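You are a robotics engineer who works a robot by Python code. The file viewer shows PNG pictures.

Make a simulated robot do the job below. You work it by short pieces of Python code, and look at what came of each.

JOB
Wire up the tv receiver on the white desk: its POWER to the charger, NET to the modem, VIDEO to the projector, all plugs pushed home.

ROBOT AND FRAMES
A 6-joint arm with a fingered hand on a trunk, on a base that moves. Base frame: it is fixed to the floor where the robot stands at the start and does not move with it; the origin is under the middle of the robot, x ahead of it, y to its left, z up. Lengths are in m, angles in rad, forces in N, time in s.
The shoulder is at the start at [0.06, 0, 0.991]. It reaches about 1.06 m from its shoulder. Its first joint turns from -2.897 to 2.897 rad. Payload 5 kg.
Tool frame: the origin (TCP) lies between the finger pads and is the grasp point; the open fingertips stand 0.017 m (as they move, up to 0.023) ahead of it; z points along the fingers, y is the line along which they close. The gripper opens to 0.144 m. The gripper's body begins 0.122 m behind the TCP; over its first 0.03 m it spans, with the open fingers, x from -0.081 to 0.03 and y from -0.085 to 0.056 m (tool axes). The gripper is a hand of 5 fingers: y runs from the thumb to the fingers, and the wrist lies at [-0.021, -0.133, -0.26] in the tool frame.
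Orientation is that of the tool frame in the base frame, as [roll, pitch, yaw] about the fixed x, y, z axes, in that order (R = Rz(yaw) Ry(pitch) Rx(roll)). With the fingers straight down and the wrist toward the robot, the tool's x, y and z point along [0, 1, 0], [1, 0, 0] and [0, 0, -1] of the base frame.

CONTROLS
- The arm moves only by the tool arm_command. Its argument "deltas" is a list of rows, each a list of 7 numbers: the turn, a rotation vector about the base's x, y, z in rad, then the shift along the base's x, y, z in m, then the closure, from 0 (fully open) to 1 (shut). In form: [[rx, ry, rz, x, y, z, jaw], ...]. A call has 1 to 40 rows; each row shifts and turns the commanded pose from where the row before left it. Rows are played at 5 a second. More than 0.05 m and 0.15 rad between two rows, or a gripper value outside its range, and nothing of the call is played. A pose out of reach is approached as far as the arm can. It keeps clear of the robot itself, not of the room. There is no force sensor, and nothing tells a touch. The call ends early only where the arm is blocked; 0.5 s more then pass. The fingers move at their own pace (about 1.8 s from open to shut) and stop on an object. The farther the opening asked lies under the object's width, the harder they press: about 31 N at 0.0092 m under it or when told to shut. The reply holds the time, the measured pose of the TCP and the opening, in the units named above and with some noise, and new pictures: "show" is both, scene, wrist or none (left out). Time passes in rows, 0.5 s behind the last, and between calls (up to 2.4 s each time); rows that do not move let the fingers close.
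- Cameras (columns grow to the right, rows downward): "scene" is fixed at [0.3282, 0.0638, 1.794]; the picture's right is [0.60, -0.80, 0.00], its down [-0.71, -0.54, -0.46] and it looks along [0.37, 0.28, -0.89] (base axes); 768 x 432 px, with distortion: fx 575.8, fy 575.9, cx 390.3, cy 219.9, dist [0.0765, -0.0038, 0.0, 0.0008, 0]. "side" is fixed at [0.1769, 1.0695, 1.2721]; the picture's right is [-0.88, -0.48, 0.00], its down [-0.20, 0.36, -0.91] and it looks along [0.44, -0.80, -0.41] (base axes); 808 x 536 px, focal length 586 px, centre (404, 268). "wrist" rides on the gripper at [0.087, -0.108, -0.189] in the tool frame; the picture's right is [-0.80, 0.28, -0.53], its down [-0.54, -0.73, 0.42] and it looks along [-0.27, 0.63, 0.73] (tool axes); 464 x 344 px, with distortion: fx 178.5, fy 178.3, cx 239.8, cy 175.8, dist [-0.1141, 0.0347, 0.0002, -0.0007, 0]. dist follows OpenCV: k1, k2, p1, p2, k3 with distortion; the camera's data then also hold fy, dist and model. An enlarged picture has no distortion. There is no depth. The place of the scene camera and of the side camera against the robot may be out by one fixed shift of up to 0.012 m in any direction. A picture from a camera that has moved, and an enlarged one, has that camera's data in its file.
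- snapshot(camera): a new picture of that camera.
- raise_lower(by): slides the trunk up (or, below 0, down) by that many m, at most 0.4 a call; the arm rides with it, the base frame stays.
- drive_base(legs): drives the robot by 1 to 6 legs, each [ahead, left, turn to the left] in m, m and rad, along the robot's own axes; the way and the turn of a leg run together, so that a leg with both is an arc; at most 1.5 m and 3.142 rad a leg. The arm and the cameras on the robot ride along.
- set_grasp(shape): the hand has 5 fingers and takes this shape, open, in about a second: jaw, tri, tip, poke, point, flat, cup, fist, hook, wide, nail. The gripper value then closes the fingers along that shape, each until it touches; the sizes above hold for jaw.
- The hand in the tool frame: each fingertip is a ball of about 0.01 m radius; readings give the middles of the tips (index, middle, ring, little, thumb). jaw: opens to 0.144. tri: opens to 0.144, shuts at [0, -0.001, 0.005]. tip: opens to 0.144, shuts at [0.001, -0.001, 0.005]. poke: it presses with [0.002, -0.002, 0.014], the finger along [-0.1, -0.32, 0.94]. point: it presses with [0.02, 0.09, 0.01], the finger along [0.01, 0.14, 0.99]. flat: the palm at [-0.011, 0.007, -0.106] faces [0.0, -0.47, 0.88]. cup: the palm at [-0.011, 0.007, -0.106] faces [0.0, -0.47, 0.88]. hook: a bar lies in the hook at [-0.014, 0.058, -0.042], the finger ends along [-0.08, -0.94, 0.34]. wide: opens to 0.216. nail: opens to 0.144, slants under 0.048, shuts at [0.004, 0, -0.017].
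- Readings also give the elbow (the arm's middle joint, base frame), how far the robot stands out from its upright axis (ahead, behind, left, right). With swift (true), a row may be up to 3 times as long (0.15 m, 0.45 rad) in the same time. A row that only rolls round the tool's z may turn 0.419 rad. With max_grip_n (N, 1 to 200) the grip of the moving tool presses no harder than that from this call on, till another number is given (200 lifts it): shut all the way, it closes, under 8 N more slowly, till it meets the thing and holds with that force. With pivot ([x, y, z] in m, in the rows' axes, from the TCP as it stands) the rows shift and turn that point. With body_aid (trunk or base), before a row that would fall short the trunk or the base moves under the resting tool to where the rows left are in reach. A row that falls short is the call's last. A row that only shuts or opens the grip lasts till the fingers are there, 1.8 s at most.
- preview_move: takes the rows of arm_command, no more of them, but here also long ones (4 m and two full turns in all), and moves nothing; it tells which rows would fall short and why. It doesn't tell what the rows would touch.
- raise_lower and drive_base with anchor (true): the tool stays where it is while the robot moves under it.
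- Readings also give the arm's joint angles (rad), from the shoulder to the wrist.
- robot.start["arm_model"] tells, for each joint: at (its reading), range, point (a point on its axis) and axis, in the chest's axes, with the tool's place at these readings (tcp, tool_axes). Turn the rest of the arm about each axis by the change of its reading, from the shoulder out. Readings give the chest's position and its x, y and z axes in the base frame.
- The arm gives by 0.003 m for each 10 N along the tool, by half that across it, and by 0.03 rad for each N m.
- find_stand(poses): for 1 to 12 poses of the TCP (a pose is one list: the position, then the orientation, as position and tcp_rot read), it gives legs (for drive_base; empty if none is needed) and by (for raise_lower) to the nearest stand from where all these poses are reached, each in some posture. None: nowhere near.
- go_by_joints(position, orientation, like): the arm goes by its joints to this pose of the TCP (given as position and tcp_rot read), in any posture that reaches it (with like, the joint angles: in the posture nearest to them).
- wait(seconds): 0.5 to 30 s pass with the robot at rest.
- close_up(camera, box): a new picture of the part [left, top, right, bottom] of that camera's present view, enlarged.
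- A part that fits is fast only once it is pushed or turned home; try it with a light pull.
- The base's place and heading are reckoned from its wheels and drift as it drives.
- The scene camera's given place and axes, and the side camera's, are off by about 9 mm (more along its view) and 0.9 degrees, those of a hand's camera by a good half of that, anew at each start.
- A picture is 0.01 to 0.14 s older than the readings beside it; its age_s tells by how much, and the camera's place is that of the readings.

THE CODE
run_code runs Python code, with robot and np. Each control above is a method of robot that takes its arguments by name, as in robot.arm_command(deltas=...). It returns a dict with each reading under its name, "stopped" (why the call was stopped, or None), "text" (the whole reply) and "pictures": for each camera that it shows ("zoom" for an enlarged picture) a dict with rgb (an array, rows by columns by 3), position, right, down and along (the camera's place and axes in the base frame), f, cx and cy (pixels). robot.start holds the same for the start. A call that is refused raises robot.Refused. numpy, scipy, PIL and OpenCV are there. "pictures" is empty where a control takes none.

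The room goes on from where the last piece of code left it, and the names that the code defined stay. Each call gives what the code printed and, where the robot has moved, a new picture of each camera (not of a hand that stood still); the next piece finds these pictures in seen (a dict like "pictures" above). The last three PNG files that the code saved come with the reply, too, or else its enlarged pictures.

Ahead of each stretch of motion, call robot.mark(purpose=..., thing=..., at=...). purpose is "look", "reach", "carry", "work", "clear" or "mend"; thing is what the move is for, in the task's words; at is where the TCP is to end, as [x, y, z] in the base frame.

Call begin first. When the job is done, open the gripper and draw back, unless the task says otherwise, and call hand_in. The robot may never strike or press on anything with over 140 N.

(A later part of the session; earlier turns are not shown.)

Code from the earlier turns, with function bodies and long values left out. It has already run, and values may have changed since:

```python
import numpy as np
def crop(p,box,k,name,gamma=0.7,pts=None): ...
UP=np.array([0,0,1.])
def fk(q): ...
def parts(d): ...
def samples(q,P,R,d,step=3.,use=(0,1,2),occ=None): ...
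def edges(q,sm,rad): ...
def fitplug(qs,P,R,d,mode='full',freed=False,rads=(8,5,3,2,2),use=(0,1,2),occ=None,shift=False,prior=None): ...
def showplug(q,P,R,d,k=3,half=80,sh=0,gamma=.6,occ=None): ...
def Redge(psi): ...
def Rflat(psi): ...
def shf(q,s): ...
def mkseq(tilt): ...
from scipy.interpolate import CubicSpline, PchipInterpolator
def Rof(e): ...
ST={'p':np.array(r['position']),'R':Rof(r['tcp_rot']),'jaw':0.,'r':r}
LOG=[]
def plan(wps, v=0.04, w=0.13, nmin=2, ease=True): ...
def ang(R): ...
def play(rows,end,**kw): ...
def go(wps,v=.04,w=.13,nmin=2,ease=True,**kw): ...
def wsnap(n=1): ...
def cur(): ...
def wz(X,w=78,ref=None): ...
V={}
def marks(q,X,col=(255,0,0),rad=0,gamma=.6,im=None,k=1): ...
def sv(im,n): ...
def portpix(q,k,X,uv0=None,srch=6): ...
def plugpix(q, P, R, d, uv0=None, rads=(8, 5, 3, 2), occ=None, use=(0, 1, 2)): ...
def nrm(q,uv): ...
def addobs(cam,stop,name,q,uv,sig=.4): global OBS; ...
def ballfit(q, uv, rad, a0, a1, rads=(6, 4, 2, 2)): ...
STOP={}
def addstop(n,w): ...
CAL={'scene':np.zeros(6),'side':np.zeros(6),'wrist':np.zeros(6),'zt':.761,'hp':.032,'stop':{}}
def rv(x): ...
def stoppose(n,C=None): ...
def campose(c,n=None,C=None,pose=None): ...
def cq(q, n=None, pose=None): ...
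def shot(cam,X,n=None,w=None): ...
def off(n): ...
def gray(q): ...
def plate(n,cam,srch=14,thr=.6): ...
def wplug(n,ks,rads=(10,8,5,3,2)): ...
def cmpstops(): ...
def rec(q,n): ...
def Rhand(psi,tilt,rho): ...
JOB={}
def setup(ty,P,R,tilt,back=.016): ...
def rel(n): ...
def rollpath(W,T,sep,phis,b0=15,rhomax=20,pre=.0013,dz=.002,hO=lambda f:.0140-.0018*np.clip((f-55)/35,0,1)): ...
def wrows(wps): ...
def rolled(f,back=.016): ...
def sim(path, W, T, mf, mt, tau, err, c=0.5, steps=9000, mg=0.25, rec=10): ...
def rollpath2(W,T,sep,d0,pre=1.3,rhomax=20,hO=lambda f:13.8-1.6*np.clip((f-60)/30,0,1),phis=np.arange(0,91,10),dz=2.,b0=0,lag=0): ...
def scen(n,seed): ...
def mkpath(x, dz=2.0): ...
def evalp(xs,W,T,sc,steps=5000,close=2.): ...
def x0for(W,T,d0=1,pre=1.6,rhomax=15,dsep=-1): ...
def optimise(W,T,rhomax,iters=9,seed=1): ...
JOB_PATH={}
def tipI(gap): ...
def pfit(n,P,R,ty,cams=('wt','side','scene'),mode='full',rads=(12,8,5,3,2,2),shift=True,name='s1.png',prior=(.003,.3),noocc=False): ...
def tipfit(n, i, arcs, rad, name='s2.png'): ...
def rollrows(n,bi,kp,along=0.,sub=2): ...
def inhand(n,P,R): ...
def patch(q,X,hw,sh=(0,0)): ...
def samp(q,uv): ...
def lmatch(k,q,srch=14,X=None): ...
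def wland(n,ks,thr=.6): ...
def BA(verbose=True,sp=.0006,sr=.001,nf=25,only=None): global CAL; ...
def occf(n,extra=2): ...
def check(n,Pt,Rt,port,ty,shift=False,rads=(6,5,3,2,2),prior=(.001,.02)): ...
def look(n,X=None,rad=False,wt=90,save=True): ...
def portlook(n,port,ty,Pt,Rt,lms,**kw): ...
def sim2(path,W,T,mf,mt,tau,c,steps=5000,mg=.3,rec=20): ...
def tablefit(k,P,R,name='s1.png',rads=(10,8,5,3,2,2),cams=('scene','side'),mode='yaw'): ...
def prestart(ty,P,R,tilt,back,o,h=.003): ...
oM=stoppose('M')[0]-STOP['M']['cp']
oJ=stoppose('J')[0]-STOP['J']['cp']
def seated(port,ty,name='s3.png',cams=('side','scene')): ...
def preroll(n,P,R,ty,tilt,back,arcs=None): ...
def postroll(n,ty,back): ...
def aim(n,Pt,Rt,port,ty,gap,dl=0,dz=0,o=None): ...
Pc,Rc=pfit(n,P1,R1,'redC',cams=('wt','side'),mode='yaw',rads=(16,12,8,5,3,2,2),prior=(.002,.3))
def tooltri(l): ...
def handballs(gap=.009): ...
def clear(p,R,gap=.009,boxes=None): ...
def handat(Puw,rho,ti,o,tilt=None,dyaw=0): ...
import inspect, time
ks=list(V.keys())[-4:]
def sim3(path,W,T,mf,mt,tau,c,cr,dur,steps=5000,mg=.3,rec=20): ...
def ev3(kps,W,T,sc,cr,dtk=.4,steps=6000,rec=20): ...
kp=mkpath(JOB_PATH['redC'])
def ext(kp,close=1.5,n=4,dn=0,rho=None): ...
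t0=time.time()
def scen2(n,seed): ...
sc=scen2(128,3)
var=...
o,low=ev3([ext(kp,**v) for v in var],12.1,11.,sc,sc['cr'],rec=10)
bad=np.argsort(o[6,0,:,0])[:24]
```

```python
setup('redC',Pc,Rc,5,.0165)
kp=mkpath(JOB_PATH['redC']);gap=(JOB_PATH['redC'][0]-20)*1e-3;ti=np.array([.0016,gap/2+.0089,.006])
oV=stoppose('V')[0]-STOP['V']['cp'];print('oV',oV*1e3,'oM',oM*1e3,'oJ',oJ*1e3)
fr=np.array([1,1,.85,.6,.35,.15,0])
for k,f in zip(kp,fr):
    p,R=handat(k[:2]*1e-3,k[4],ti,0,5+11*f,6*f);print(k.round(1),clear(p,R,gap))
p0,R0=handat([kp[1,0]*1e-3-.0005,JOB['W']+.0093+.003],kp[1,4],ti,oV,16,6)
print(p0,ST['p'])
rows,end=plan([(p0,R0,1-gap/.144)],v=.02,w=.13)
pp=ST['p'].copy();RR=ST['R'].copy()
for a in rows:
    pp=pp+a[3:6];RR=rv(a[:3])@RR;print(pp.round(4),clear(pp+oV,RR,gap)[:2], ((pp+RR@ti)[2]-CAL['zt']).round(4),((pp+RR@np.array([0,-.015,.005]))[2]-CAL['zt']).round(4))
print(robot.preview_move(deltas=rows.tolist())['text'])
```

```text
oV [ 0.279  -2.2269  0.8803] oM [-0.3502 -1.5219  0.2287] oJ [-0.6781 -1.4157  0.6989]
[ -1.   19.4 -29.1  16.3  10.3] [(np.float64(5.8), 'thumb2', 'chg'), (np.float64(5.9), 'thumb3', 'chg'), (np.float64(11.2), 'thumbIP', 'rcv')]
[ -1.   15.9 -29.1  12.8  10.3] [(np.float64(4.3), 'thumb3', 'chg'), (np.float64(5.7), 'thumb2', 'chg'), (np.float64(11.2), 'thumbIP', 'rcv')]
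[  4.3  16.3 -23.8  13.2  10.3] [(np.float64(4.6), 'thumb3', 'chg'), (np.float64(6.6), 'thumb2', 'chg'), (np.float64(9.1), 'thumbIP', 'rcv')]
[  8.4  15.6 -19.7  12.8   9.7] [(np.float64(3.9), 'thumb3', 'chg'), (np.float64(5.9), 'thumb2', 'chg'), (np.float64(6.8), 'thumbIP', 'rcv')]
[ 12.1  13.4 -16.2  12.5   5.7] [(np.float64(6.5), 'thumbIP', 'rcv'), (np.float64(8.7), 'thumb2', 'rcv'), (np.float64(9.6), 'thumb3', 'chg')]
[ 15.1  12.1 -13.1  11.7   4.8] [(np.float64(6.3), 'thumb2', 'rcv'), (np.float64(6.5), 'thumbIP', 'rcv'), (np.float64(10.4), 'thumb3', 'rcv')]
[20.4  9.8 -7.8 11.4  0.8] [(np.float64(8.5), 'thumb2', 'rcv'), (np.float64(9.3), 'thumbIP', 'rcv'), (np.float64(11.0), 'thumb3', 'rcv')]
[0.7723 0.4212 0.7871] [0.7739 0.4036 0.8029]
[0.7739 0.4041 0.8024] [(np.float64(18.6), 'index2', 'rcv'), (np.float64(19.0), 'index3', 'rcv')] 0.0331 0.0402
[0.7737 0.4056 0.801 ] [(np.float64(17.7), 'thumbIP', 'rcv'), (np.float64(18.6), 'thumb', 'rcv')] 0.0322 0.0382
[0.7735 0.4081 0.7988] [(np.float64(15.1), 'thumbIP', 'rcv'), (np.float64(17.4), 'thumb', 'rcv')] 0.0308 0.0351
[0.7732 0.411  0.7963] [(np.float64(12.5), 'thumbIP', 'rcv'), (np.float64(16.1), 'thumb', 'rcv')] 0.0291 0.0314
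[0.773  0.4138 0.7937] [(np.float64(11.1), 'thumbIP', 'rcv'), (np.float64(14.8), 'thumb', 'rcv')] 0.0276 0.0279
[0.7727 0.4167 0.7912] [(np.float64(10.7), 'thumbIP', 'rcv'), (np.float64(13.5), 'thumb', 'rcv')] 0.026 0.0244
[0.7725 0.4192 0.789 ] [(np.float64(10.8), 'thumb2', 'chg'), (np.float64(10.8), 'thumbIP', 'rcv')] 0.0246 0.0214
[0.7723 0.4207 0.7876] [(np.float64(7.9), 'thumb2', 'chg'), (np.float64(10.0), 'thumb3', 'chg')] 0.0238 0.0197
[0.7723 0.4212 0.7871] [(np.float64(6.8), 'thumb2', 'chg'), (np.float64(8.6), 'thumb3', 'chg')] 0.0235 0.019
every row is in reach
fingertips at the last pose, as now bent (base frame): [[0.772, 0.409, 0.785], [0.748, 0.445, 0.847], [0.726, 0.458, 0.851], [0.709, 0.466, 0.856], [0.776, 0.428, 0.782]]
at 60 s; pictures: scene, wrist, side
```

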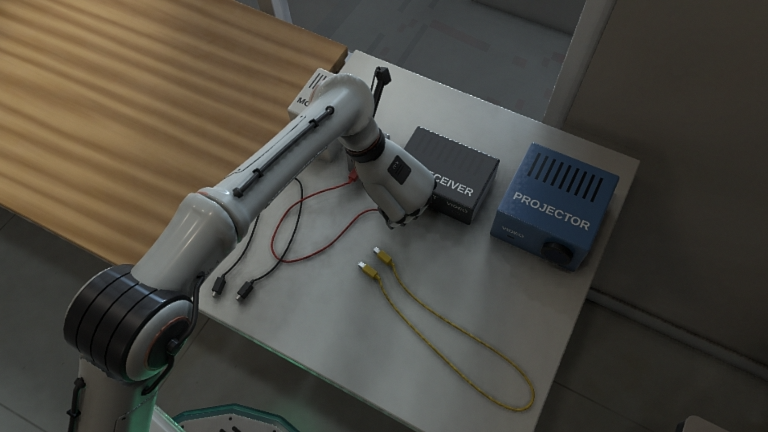

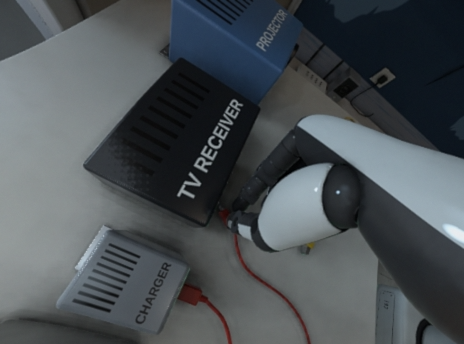

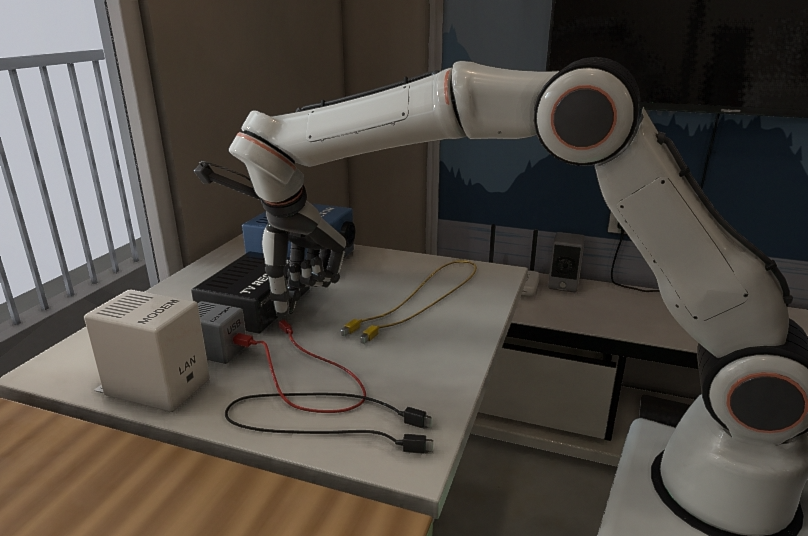

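```python
p0,R0=handat([kp[1,0]*1e-3-.0003,JOB['W']+.0093+.0035],kp[1,4],ti,oV,16,8)
rows,end=plan([(p0,R0,1-gap/.144)],v=.02,w=.13);rows[:,6]=end[2]
robot.mark(purpose='mend',thing='small red power plug that slipped out',at=[float(x) for x in p0])
play(rows,end,max_grip_n=14)
D=look('W',X=Pc-Rc[:,0]*.016,rad=True)
```

```text
t 62.4 rows 8 pos [0.7721, 0.4194, 0.7889] err mm [ 0.4 -1.7  1.3] rot err deg [-0.06  0.05 -0.06] open 0.0082 
 tips [0.0013, 0.0144, 0.0063] [0.0, -0.0153, 0.0036] q [-0.349, 0.766, 0.0, 1.152, -1.431, 1.948, 1.791]
stop W cmd [0.7717 0.4211 0.7876] read-cmd [ 0.4 -1.7  1.3] cam-cmd [-0.6 -2.6  2.5] rot read [-0.06  0.05 -0.06] cam [-0.11 -0.04 -0.03]
at 62 s; pictures: scene, wrist, side, s1.png, s2.png, s3.png
```

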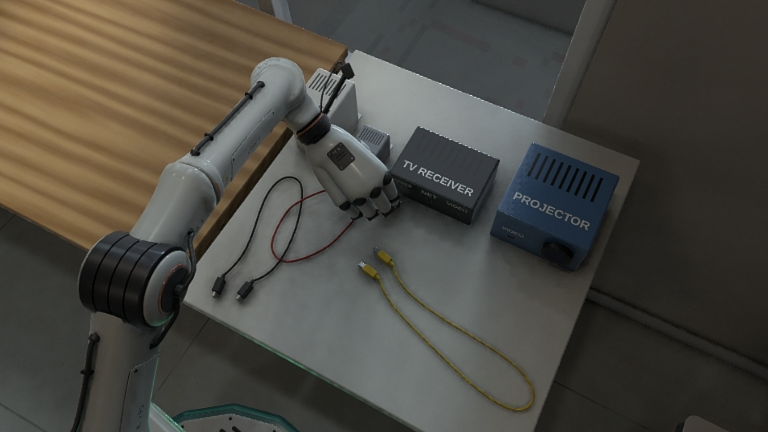

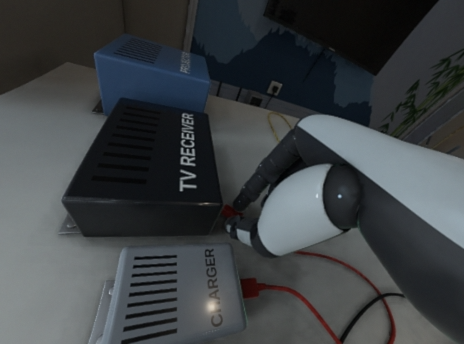

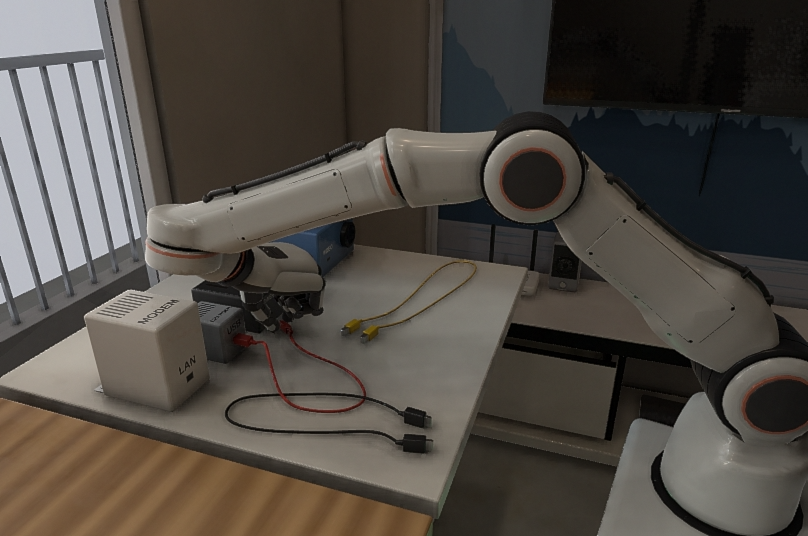

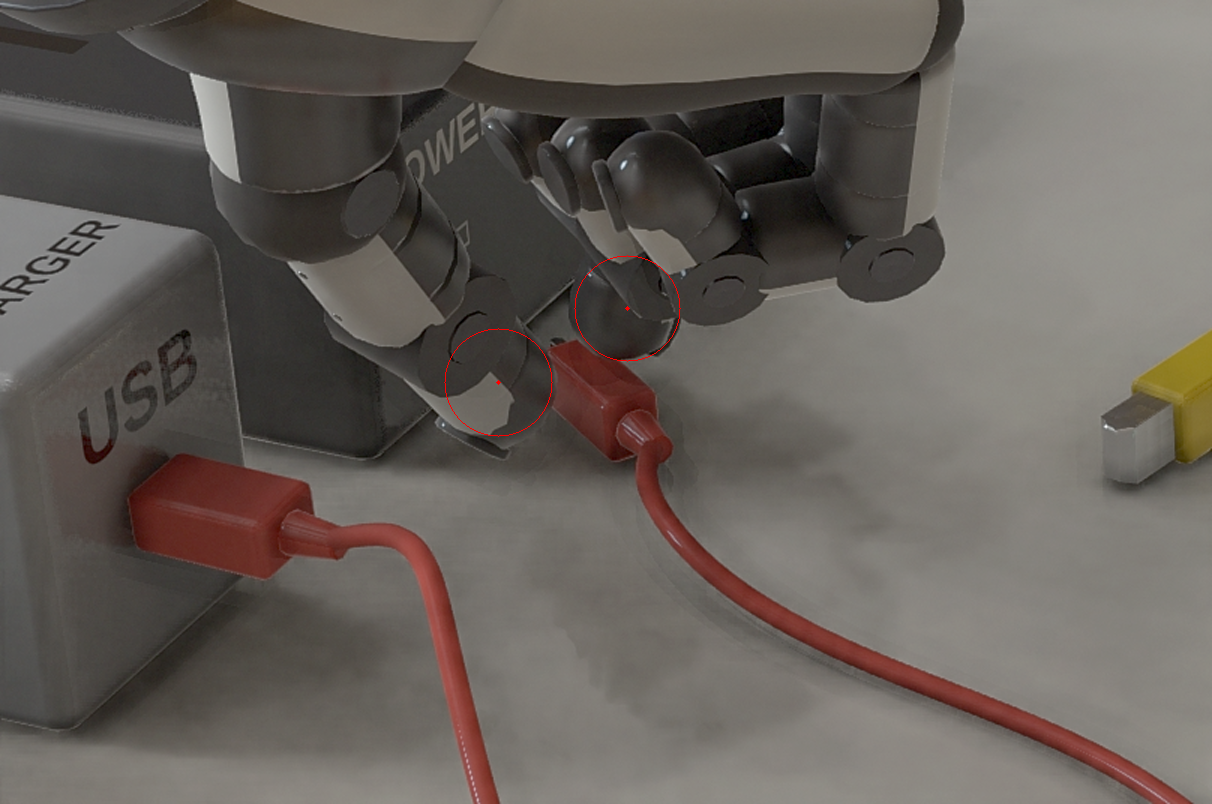

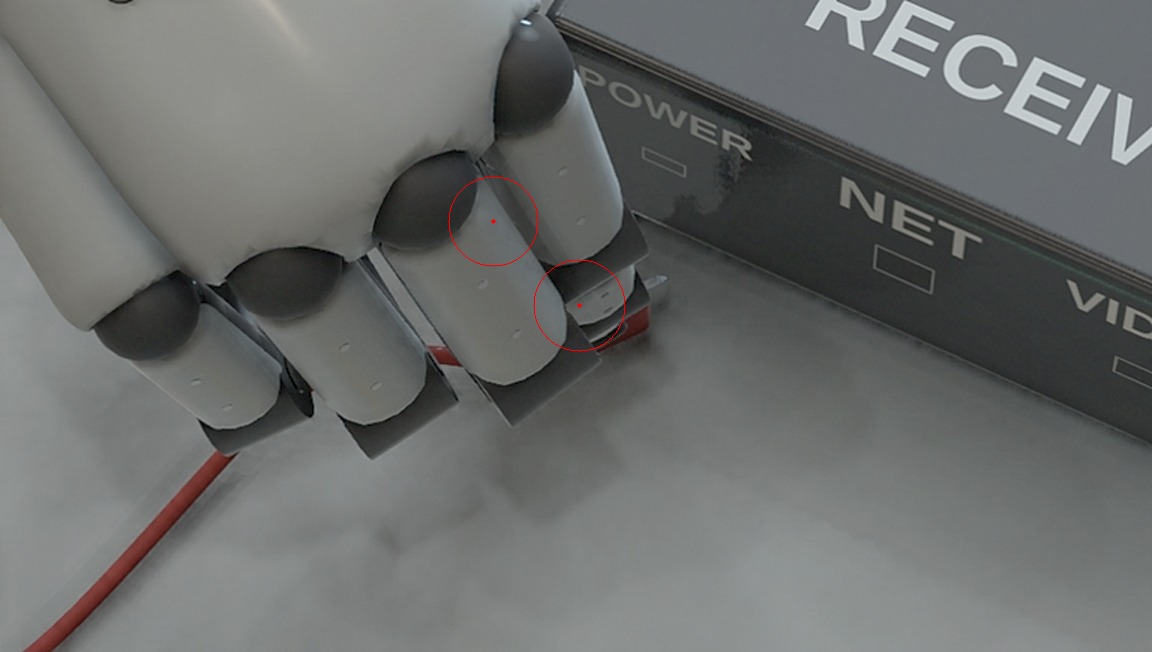

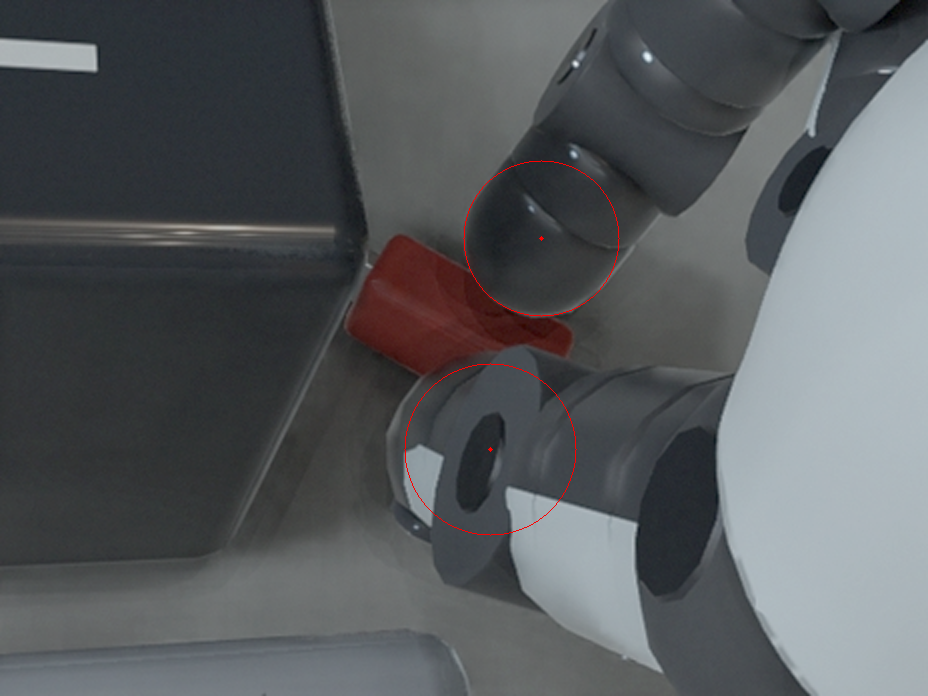

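```python
try: wland('W',['t_tv','t_rec','t_ver','t_chg','t_pro','t_tor'],.55)
except Exception as e: print(e)
plate('W','scene');plate('W','side');BA(False,nf=10)
P,R=pfit('W',Pc,Rc,'redC',cams=('wt','side'),rads=(8,5,3,2,2))
bi=tipfit('W',0,{'wt':(45,200),'side':(85,195)},.0094)
setup('redC',P,R,5,.0165);print(JOB['piv'],(P-R[:,0]*.0165)[2]-JOB['W']/2);rel('W')
d_=bi-JOB['piv'];print('index seen u %.1f w %.1f along %.1f'%(d_@JOB['u']*1e3,d_[2]*1e3,d_@JOB['a']*1e3))
print('true-cmd',(stoppose('W')[0]-STOP['W']['cp'])*1e3)
```

```text
W t_tv 0.92 [ 3.4 -1.4]
W t_rec 0.96 [ 2.8 -1.6]
W t_ver 0.98 [ 2.3 -1.8]
W t_chg 0.55 [ 5.5 -0.9]
W t_pro 0.93 [ 1.9 -2. ]
W t_tor 0.82 [ 1.7 -2.2]
plate W scene [2.42 0.92] 0.93
plate side faces away
front [0.7877 0.4018 0.7673] yaw/pitch/roll [-24.69   0.18  86.74] mid height 0.0065 e 0.19 shifts [[0.0, 0.0], [-0.5, -0.0]]
tip 0 r 9.4 tool [0.0015 0.0135 0.0055] reading [0.0013 0.0144 0.0063]
[0.7705 0.4037 0.7607] 0.7611994663746898
index u -0.4 w 24.8 along -0.5
thumb u -29.4 w 21.7 along -6.5
index seen u -1.4 w 25.5 along -0.7
true-cmd [-0.0054 -1.4533  0.9953]
at 62 s; pictures: s1.png, s2.png
```

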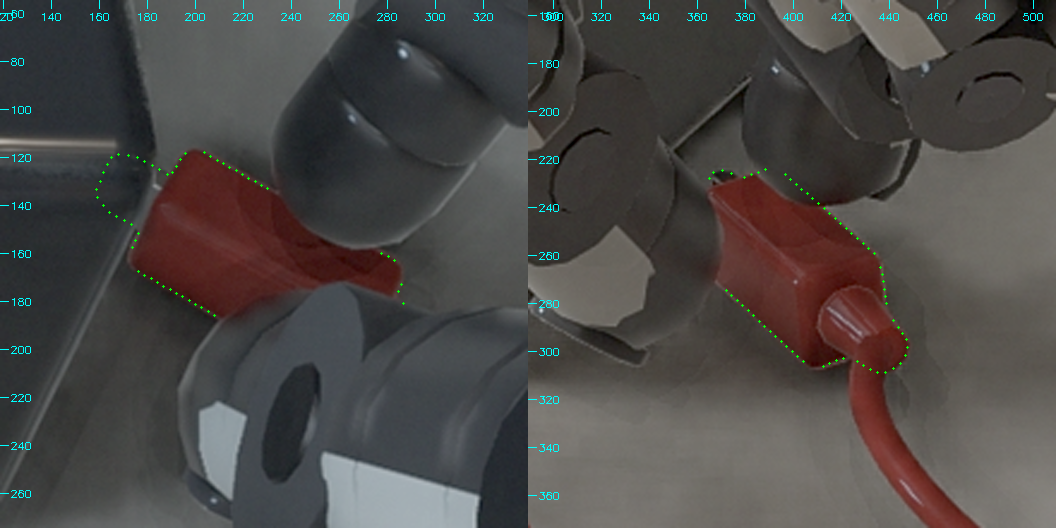

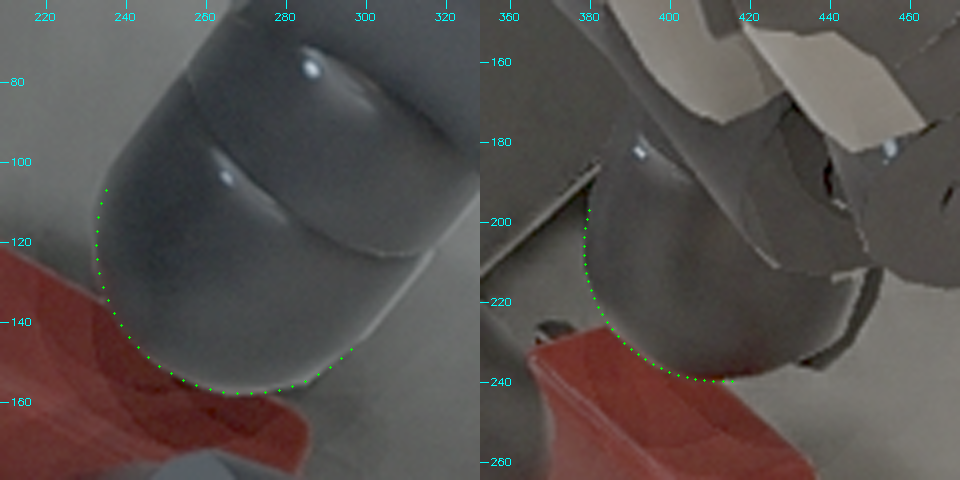

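```python
def rollrows2(n,bi,kp,along=0.,sub=2,tl=None,dy=None,hold=2,first=True):
    p,R=stoppose(n);ti=R.T@(bi-p);o=p-STOP[n]['cp']-JOB['a']*along;wps=[]
    tl=np.full(len(kp),JOB['tilt']) if tl is None else tl;dy=np.zeros(len(kp)) if dy is None else dy
    K=np.c_[kp,tl,dy][1:]
    if first: wps.append((*handat([K[0,0]*1e-3,K[0,1]*1e-3+.004],K[0,4],ti,o,K[0,5],K[0,6]),None))
    s=np.arange(0,len(K)-1+1e-6,1/sub);sp=PchipInterpolator(np.arange(len(K)),K)
    for x in sp(s): wps.append((*handat(x[:2]*1e-3,x[4],ti,o,x[5],x[6]),None))
    wps+= [wps[-1]]*hold
    return wrows(wps),wps,o
JOB['piv'][2]=.7609
kp2=kp.copy();kp2[-1,4]=3;kp2[-1,1]=10.2
e=kp2[-1].copy();e[1]=8.0;e[4]=5;e[0]+=.3;kp2=np.vstack([kp2,e]);kp2[:2,0]=-1.3
fr=np.array([1,1,.85,.6,.3,.1,0,0])
(rows,end),wps,o=rollrows2('W',bi,kp2,along=.0007,tl=5+11*fr,dy=8*fr)
for p,R,_ in wps[::2]: print((p*1e3).round(1),ang(R),clear(p+o,R,gap)[:2])
print(robot.preview_move(deltas=rows.tolist())['text'][:60])
robot.mark(purpose='work',thing='small red power plug: roll it flat into the pinch',at=[float(x) for x in end[0]])
play(rows,end,max_grip_n=14)
D=look('X',X=rolled(87)[0]-JOB['a']*.01,rad=True)
```

```text
[772.8 420.4 782.2] [-13.76  15.74  10.27] [(np.float64(7.8), 'thumb2', 'chg'), (np.float64(7.8), 'thumb3', 'chg')]
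[771.8 417.7 778.5] [-14.41  15.04  10.29] [(np.float64(6.5), 'thumb3', 'chg'), (np.float64(8.1), 'thumb2', 'chg')]
[770.4 413.3 778.5] [-16.46  12.89  10.12] [(np.float64(5.2), 'thumb3', 'chg'), (np.float64(7.2), 'thumb2', 'chg')]
[769.6 409.5 777.8] [-19.77   9.81   7.75] [(np.float64(6.2), 'thumb3', 'chg'), (np.float64(6.6), 'thumbIP', 'rcv')]
[768.9 406.2 776.6] [-22.55   7.02   5.2 ] [(np.float64(5.9), 'thumbIP', 'rcv'), (np.float64(6.6), 'thumb2', 'rcv')]
[767.4 401.7 775.6] [-24.07   5.36   3.73] [(np.float64(5.8), 'thumb2', 'rcv'), (np.float64(7.2), 'thumbIP', 'rcv')]
[766.4 399.5 773.5] [-24.38   4.99   3.51] [(np.float64(5.5), 'thumb2', 'rcv'), (np.float64(7.2), 'thumb3', 'rcv')]
[766.4 399.5 772. ] [-24.25   4.98   5.  ] [(np.float64(4.1), 'thumb2', 'rcv'), (np.float64(5.1), 'thumb3', 'rcv')]
every row is in reach
fingertips at the last pose, as now be
t 65.9 rows 16 pos [0.7665, 0.399, 0.7787] err mm [ 0.1 -0.5  6.7] rot err deg [ 0.48 -0.47  0.3 ] open 0.0082 
 tips [0.0009, 0.0153, 0.0062] [0.0, -0.0153, 0.0036] q [-0.246, 0.894, 0.0, 0.885, -1.391, 2.208, 1.496]
stop X cmd [0.7664 0.3995 0.772 ] read-cmd [ 0.1 -0.5  6.7] cam-cmd [-0.3 -1.2  6.8] rot read [ 0.48 -0.47  0.3 ] cam [ 0.35 -0.21  0.22]
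at 66 s; pictures: scene, wrist, side, s1.png, s2.png, s3.png
```

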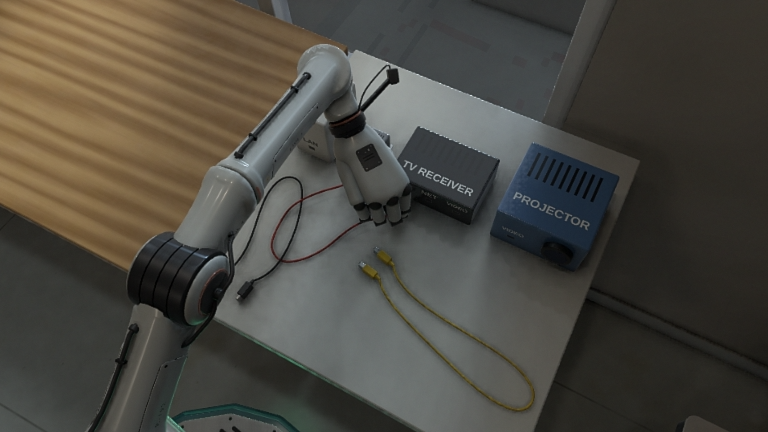

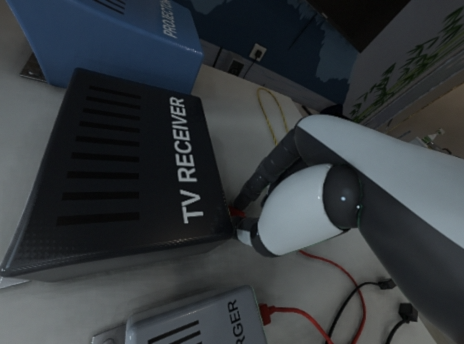

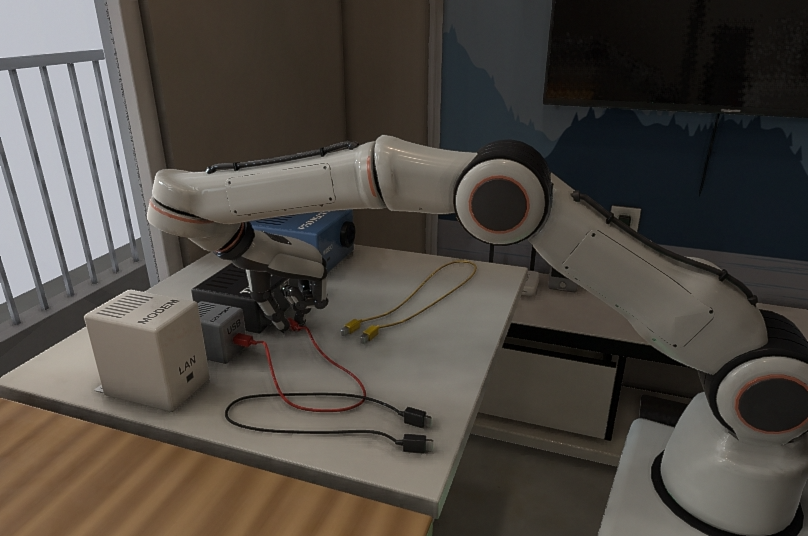

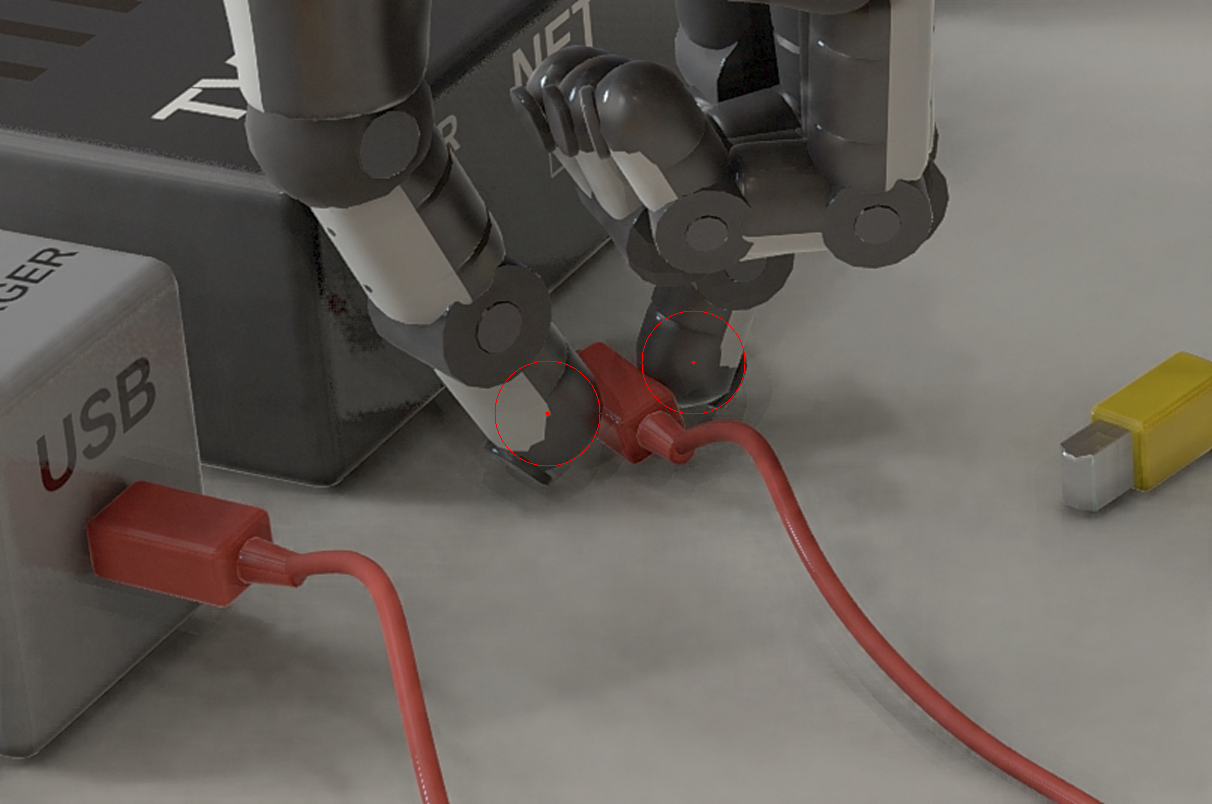

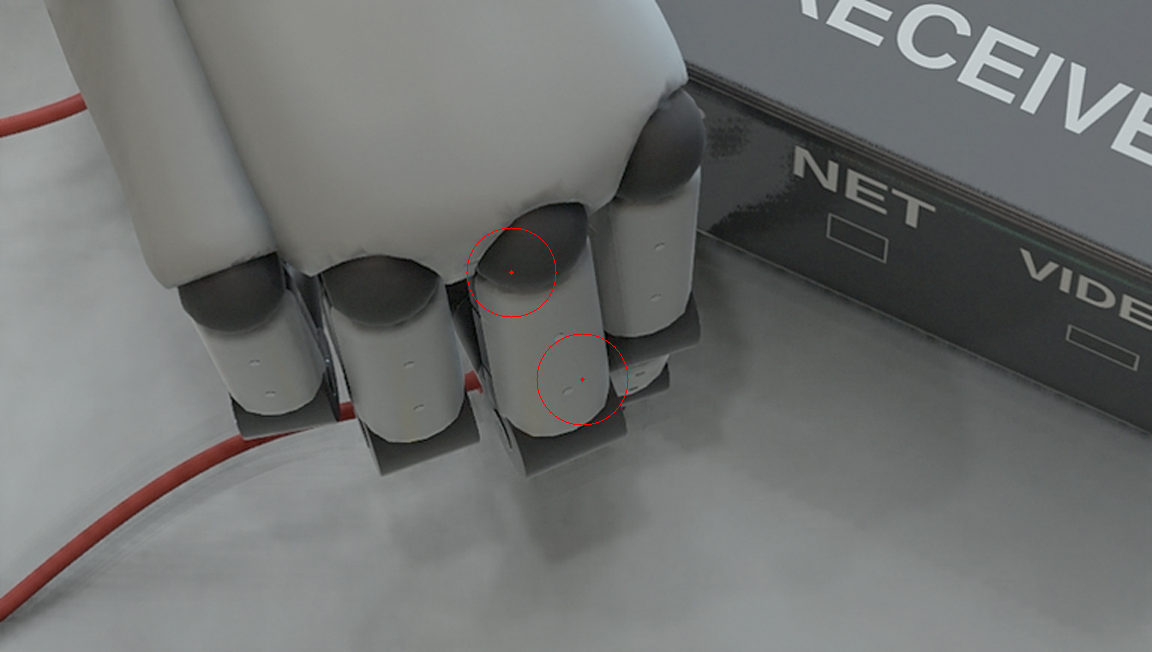

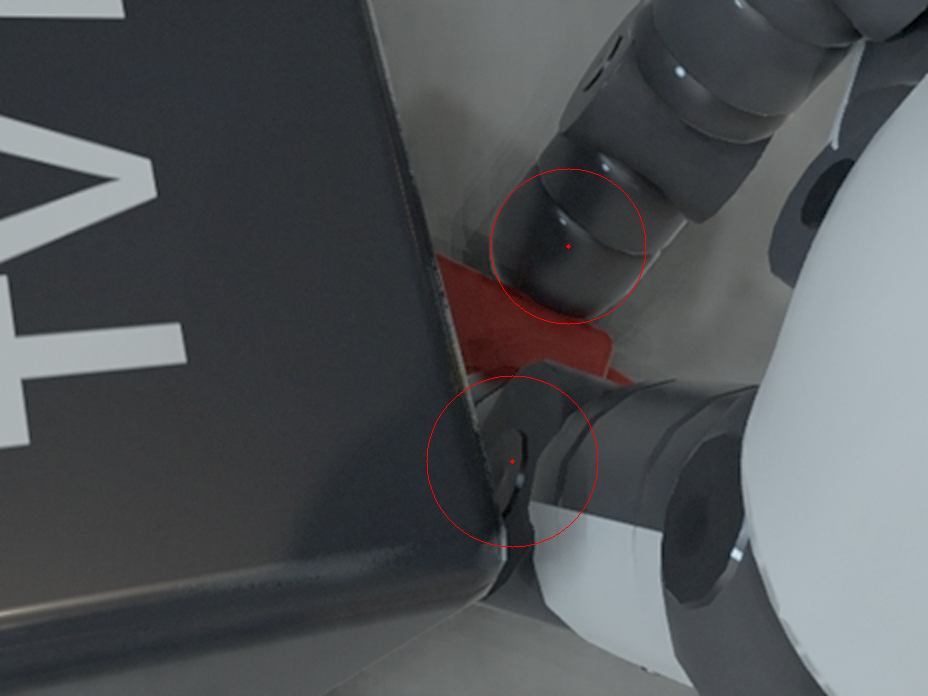

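```python
try: wland('X',['t_tv','t_rec','t_ver','t_chg','t_pro','t_tor'],.6)
except Exception as e: print(e)
plate('X','scene');BA(False,nf=10)
P,R=pfit('X',*rolled(87,.0165),'redC',cams=('wt','side'),rads=(10,8,5,3,2,2),shift=False)
Pt,Rt=inhand('X',P,R);rel('X');print('true-cmd',(stoppose('X')[0]-STOP['X']['cp'])*1e3)
sv(crop(cq(V['X']['side'],'X'),[290,170,530,350],6,None,.5),'s2.png')
bi=tipfit('X',0,{'wt':(20,70),'side':(150,215)},.0094,'s3.png');d_=bi-JOB['piv'];print('index seen u %.1f w %.1f along %.1f'%(d_@JOB['u']*1e3,d_[2]*1e3,d_@JOB['a']*1e3))
```

```text
X t_tv 0.78 [2.7 3.8]
X t_rec 0.91 [3.2 4.8]
X t_ver 0.96 [3.  4.8]
t_chg out of view
X t_pro 0.97 [2.6 5.8]
t_tor out of view
plate X scene [ 2.09 -1.21] 0.97
front [0.784  0.3911 0.7677] yaw/pitch/roll [-20.59   0.07  -7.72] mid height 0.0069 e 0.22 shifts [[0.0, 0.0], [0.0, 0.0]]
in hand: front [17.9 -0.5 12.6] angles [ 3.85 -4.7  -2.77] tips in plug frame [array([-18.5, -14.9,   4.2]), array([-17.5,  15.6,   8.4])]
index u 21.2 w 12.9 along 0.1
thumb u -9.5 w 13.0 along -1.1
true-cmd [ 0.4681 -0.2285  6.6426]
tip 0 r 12.5 tool [0.003  0.0188 0.0067] reading [0.0009 0.0153 0.0062]
index seen u 24.8 w 12.9 along 2.3
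at 66 s; pictures: s1.png, s2.png, s3.png
```

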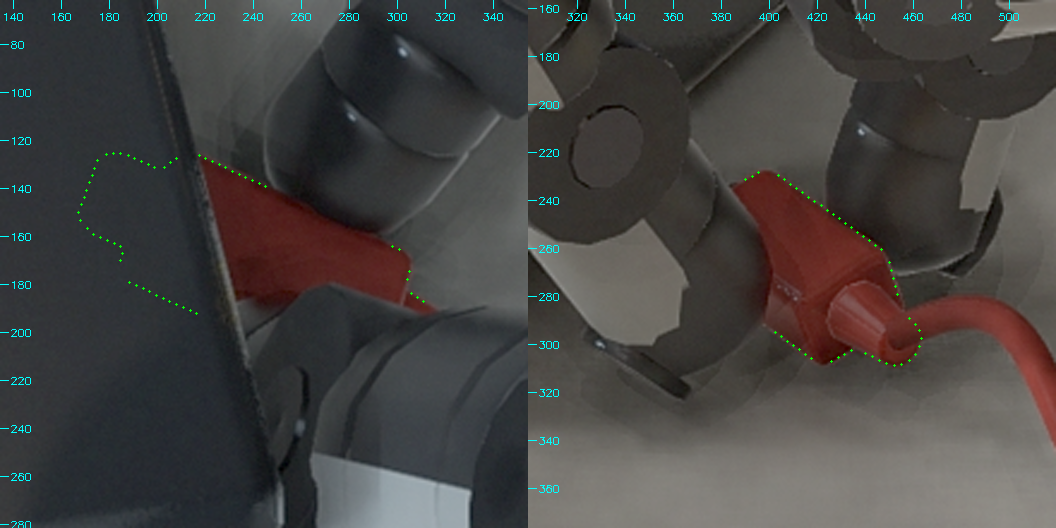

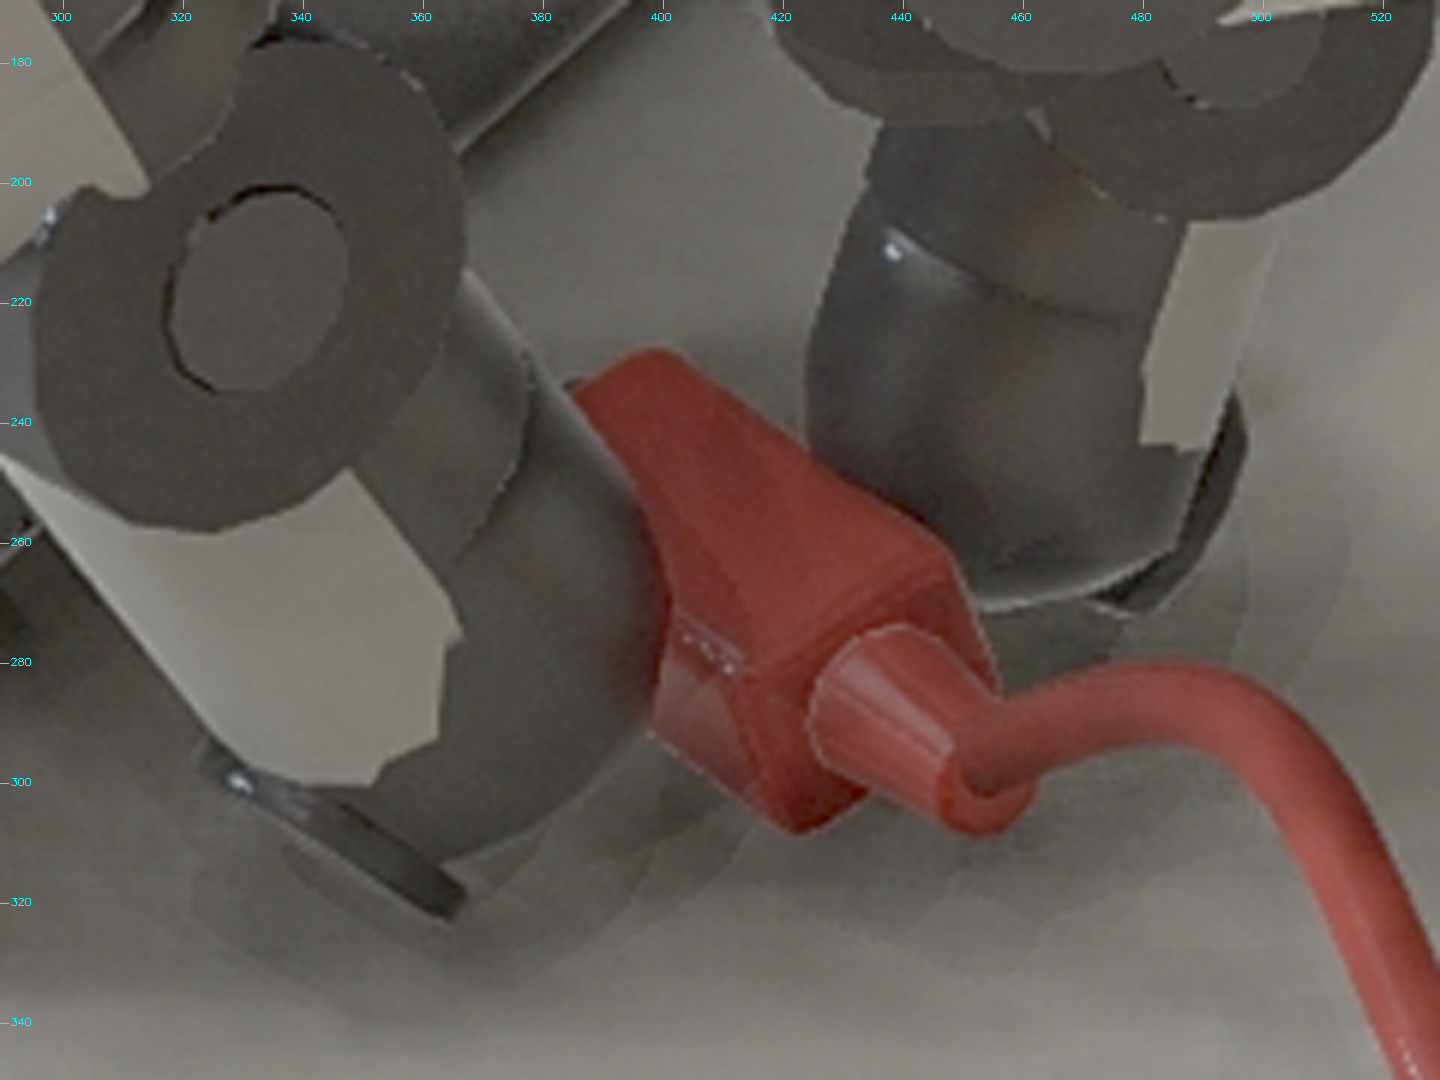

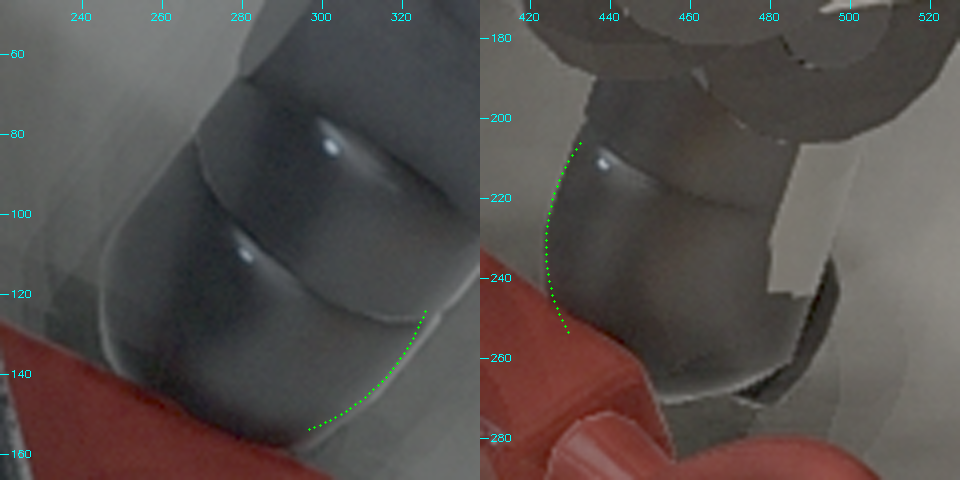

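```python
tt=STOP['X']['tips'][4];c0=ST['p']+ST['R']@tt
Rn=Rhand(JOB['psi'],5,0.5);pn=c0-Rn@tt+UP*.0012+JOB['u']*.0008
rows,end=wrows([((ST['p']+pn)/2,Rhand(JOB['psi'],5,2.7),None),(pn,Rn,None),(pn,Rn,None),(pn,Rn,None)])
print(rows.round(4))
robot.mark(purpose='work',thing='small red power plug: seat it flat in the pinch',at=[float(x) for x in pn])
play(rows,end,max_grip_n=14)
D=look('Y',X=rolled(87)[0]-JOB['a']*.01,save=False)
wland('Y',['t_tv','t_rec','t_ver','t_pro'],.6);plate('Y','scene');BA(False,nf=10)
P,R=pfit('Y',P,R,'redC',cams=('wt','side'),rads=(8,5,3,2,2),shift=False)
Pt,Rt=inhand('Y',P,R);rel('Y');print('true-cmd',(stoppose('Y')[0]-STOP['Y']['cp'])*1e3)
sv(crop(cq(V['Y']['side'],'Y'),[290,170,530,350],6,None,.5),'s2.png')
```

```text
[[ 0.0365 -0.0168 -0.     -0.0002 -0.0005  0.      0.9426]
 [ 0.0349 -0.016   0.     -0.0002 -0.0005  0.      0.9426]
 [ 0.      0.      0.      0.      0.      0.      0.9426]
 [ 0.      0.      0.      0.      0.      0.      0.9426]]
t 67.2 rows 4 pos [0.7646, 0.3967, 0.7778] err mm [-1.4 -1.8  5.7] rot err deg [ 0.1  -0.22  0.03] open 0.0092 
 tips [0.0022, 0.0142, 0.0063] [0.0, -0.0153, 0.0036] q [-0.223, 0.838, 0.0, 0.96, -1.271, 2.098, 1.571]
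stop Y cmd [0.766  0.3985 0.7721] read-cmd [-1.4 -1.8  5.7] cam-cmd [-1.2 -3.2  7.2] rot read [ 0.1  -0.22  0.03] cam [ 0.16 -0.02 -0.08]
Y t_tv 0.76 [ 5.6 -6. ]
Y t_rec 0.89 [ 4.8 -5. ]
Y t_ver 0.95 [ 4.1 -4.6]
Y t_pro 0.97 [ 3.6 -4. ]
plate Y scene [-0.71  0.61] 0.96
front [0.7834 0.3903 0.7672] yaw/pitch/roll [-20.7    0.15  -2.42] mid height 0.0063 e 0.2 shifts [[0.0, 0.0], [0.0, 0.0]]
in hand: front [18.2 -1.3 12. ] angles [ 4.06 -4.79 -1.7 ] tips in plug frame [array([-17.5, -14.5,   3.8]), array([-17.8,  15. ,   7.3])]
index u 22.3 w 10.6 along 0.8
thumb u -7.2 w 12.9 along -1.6
true-cmd [-0.5673 -1.2969  5.4363]
at 67 s; pictures: scene, wrist, side, s1.png, s2.png
```

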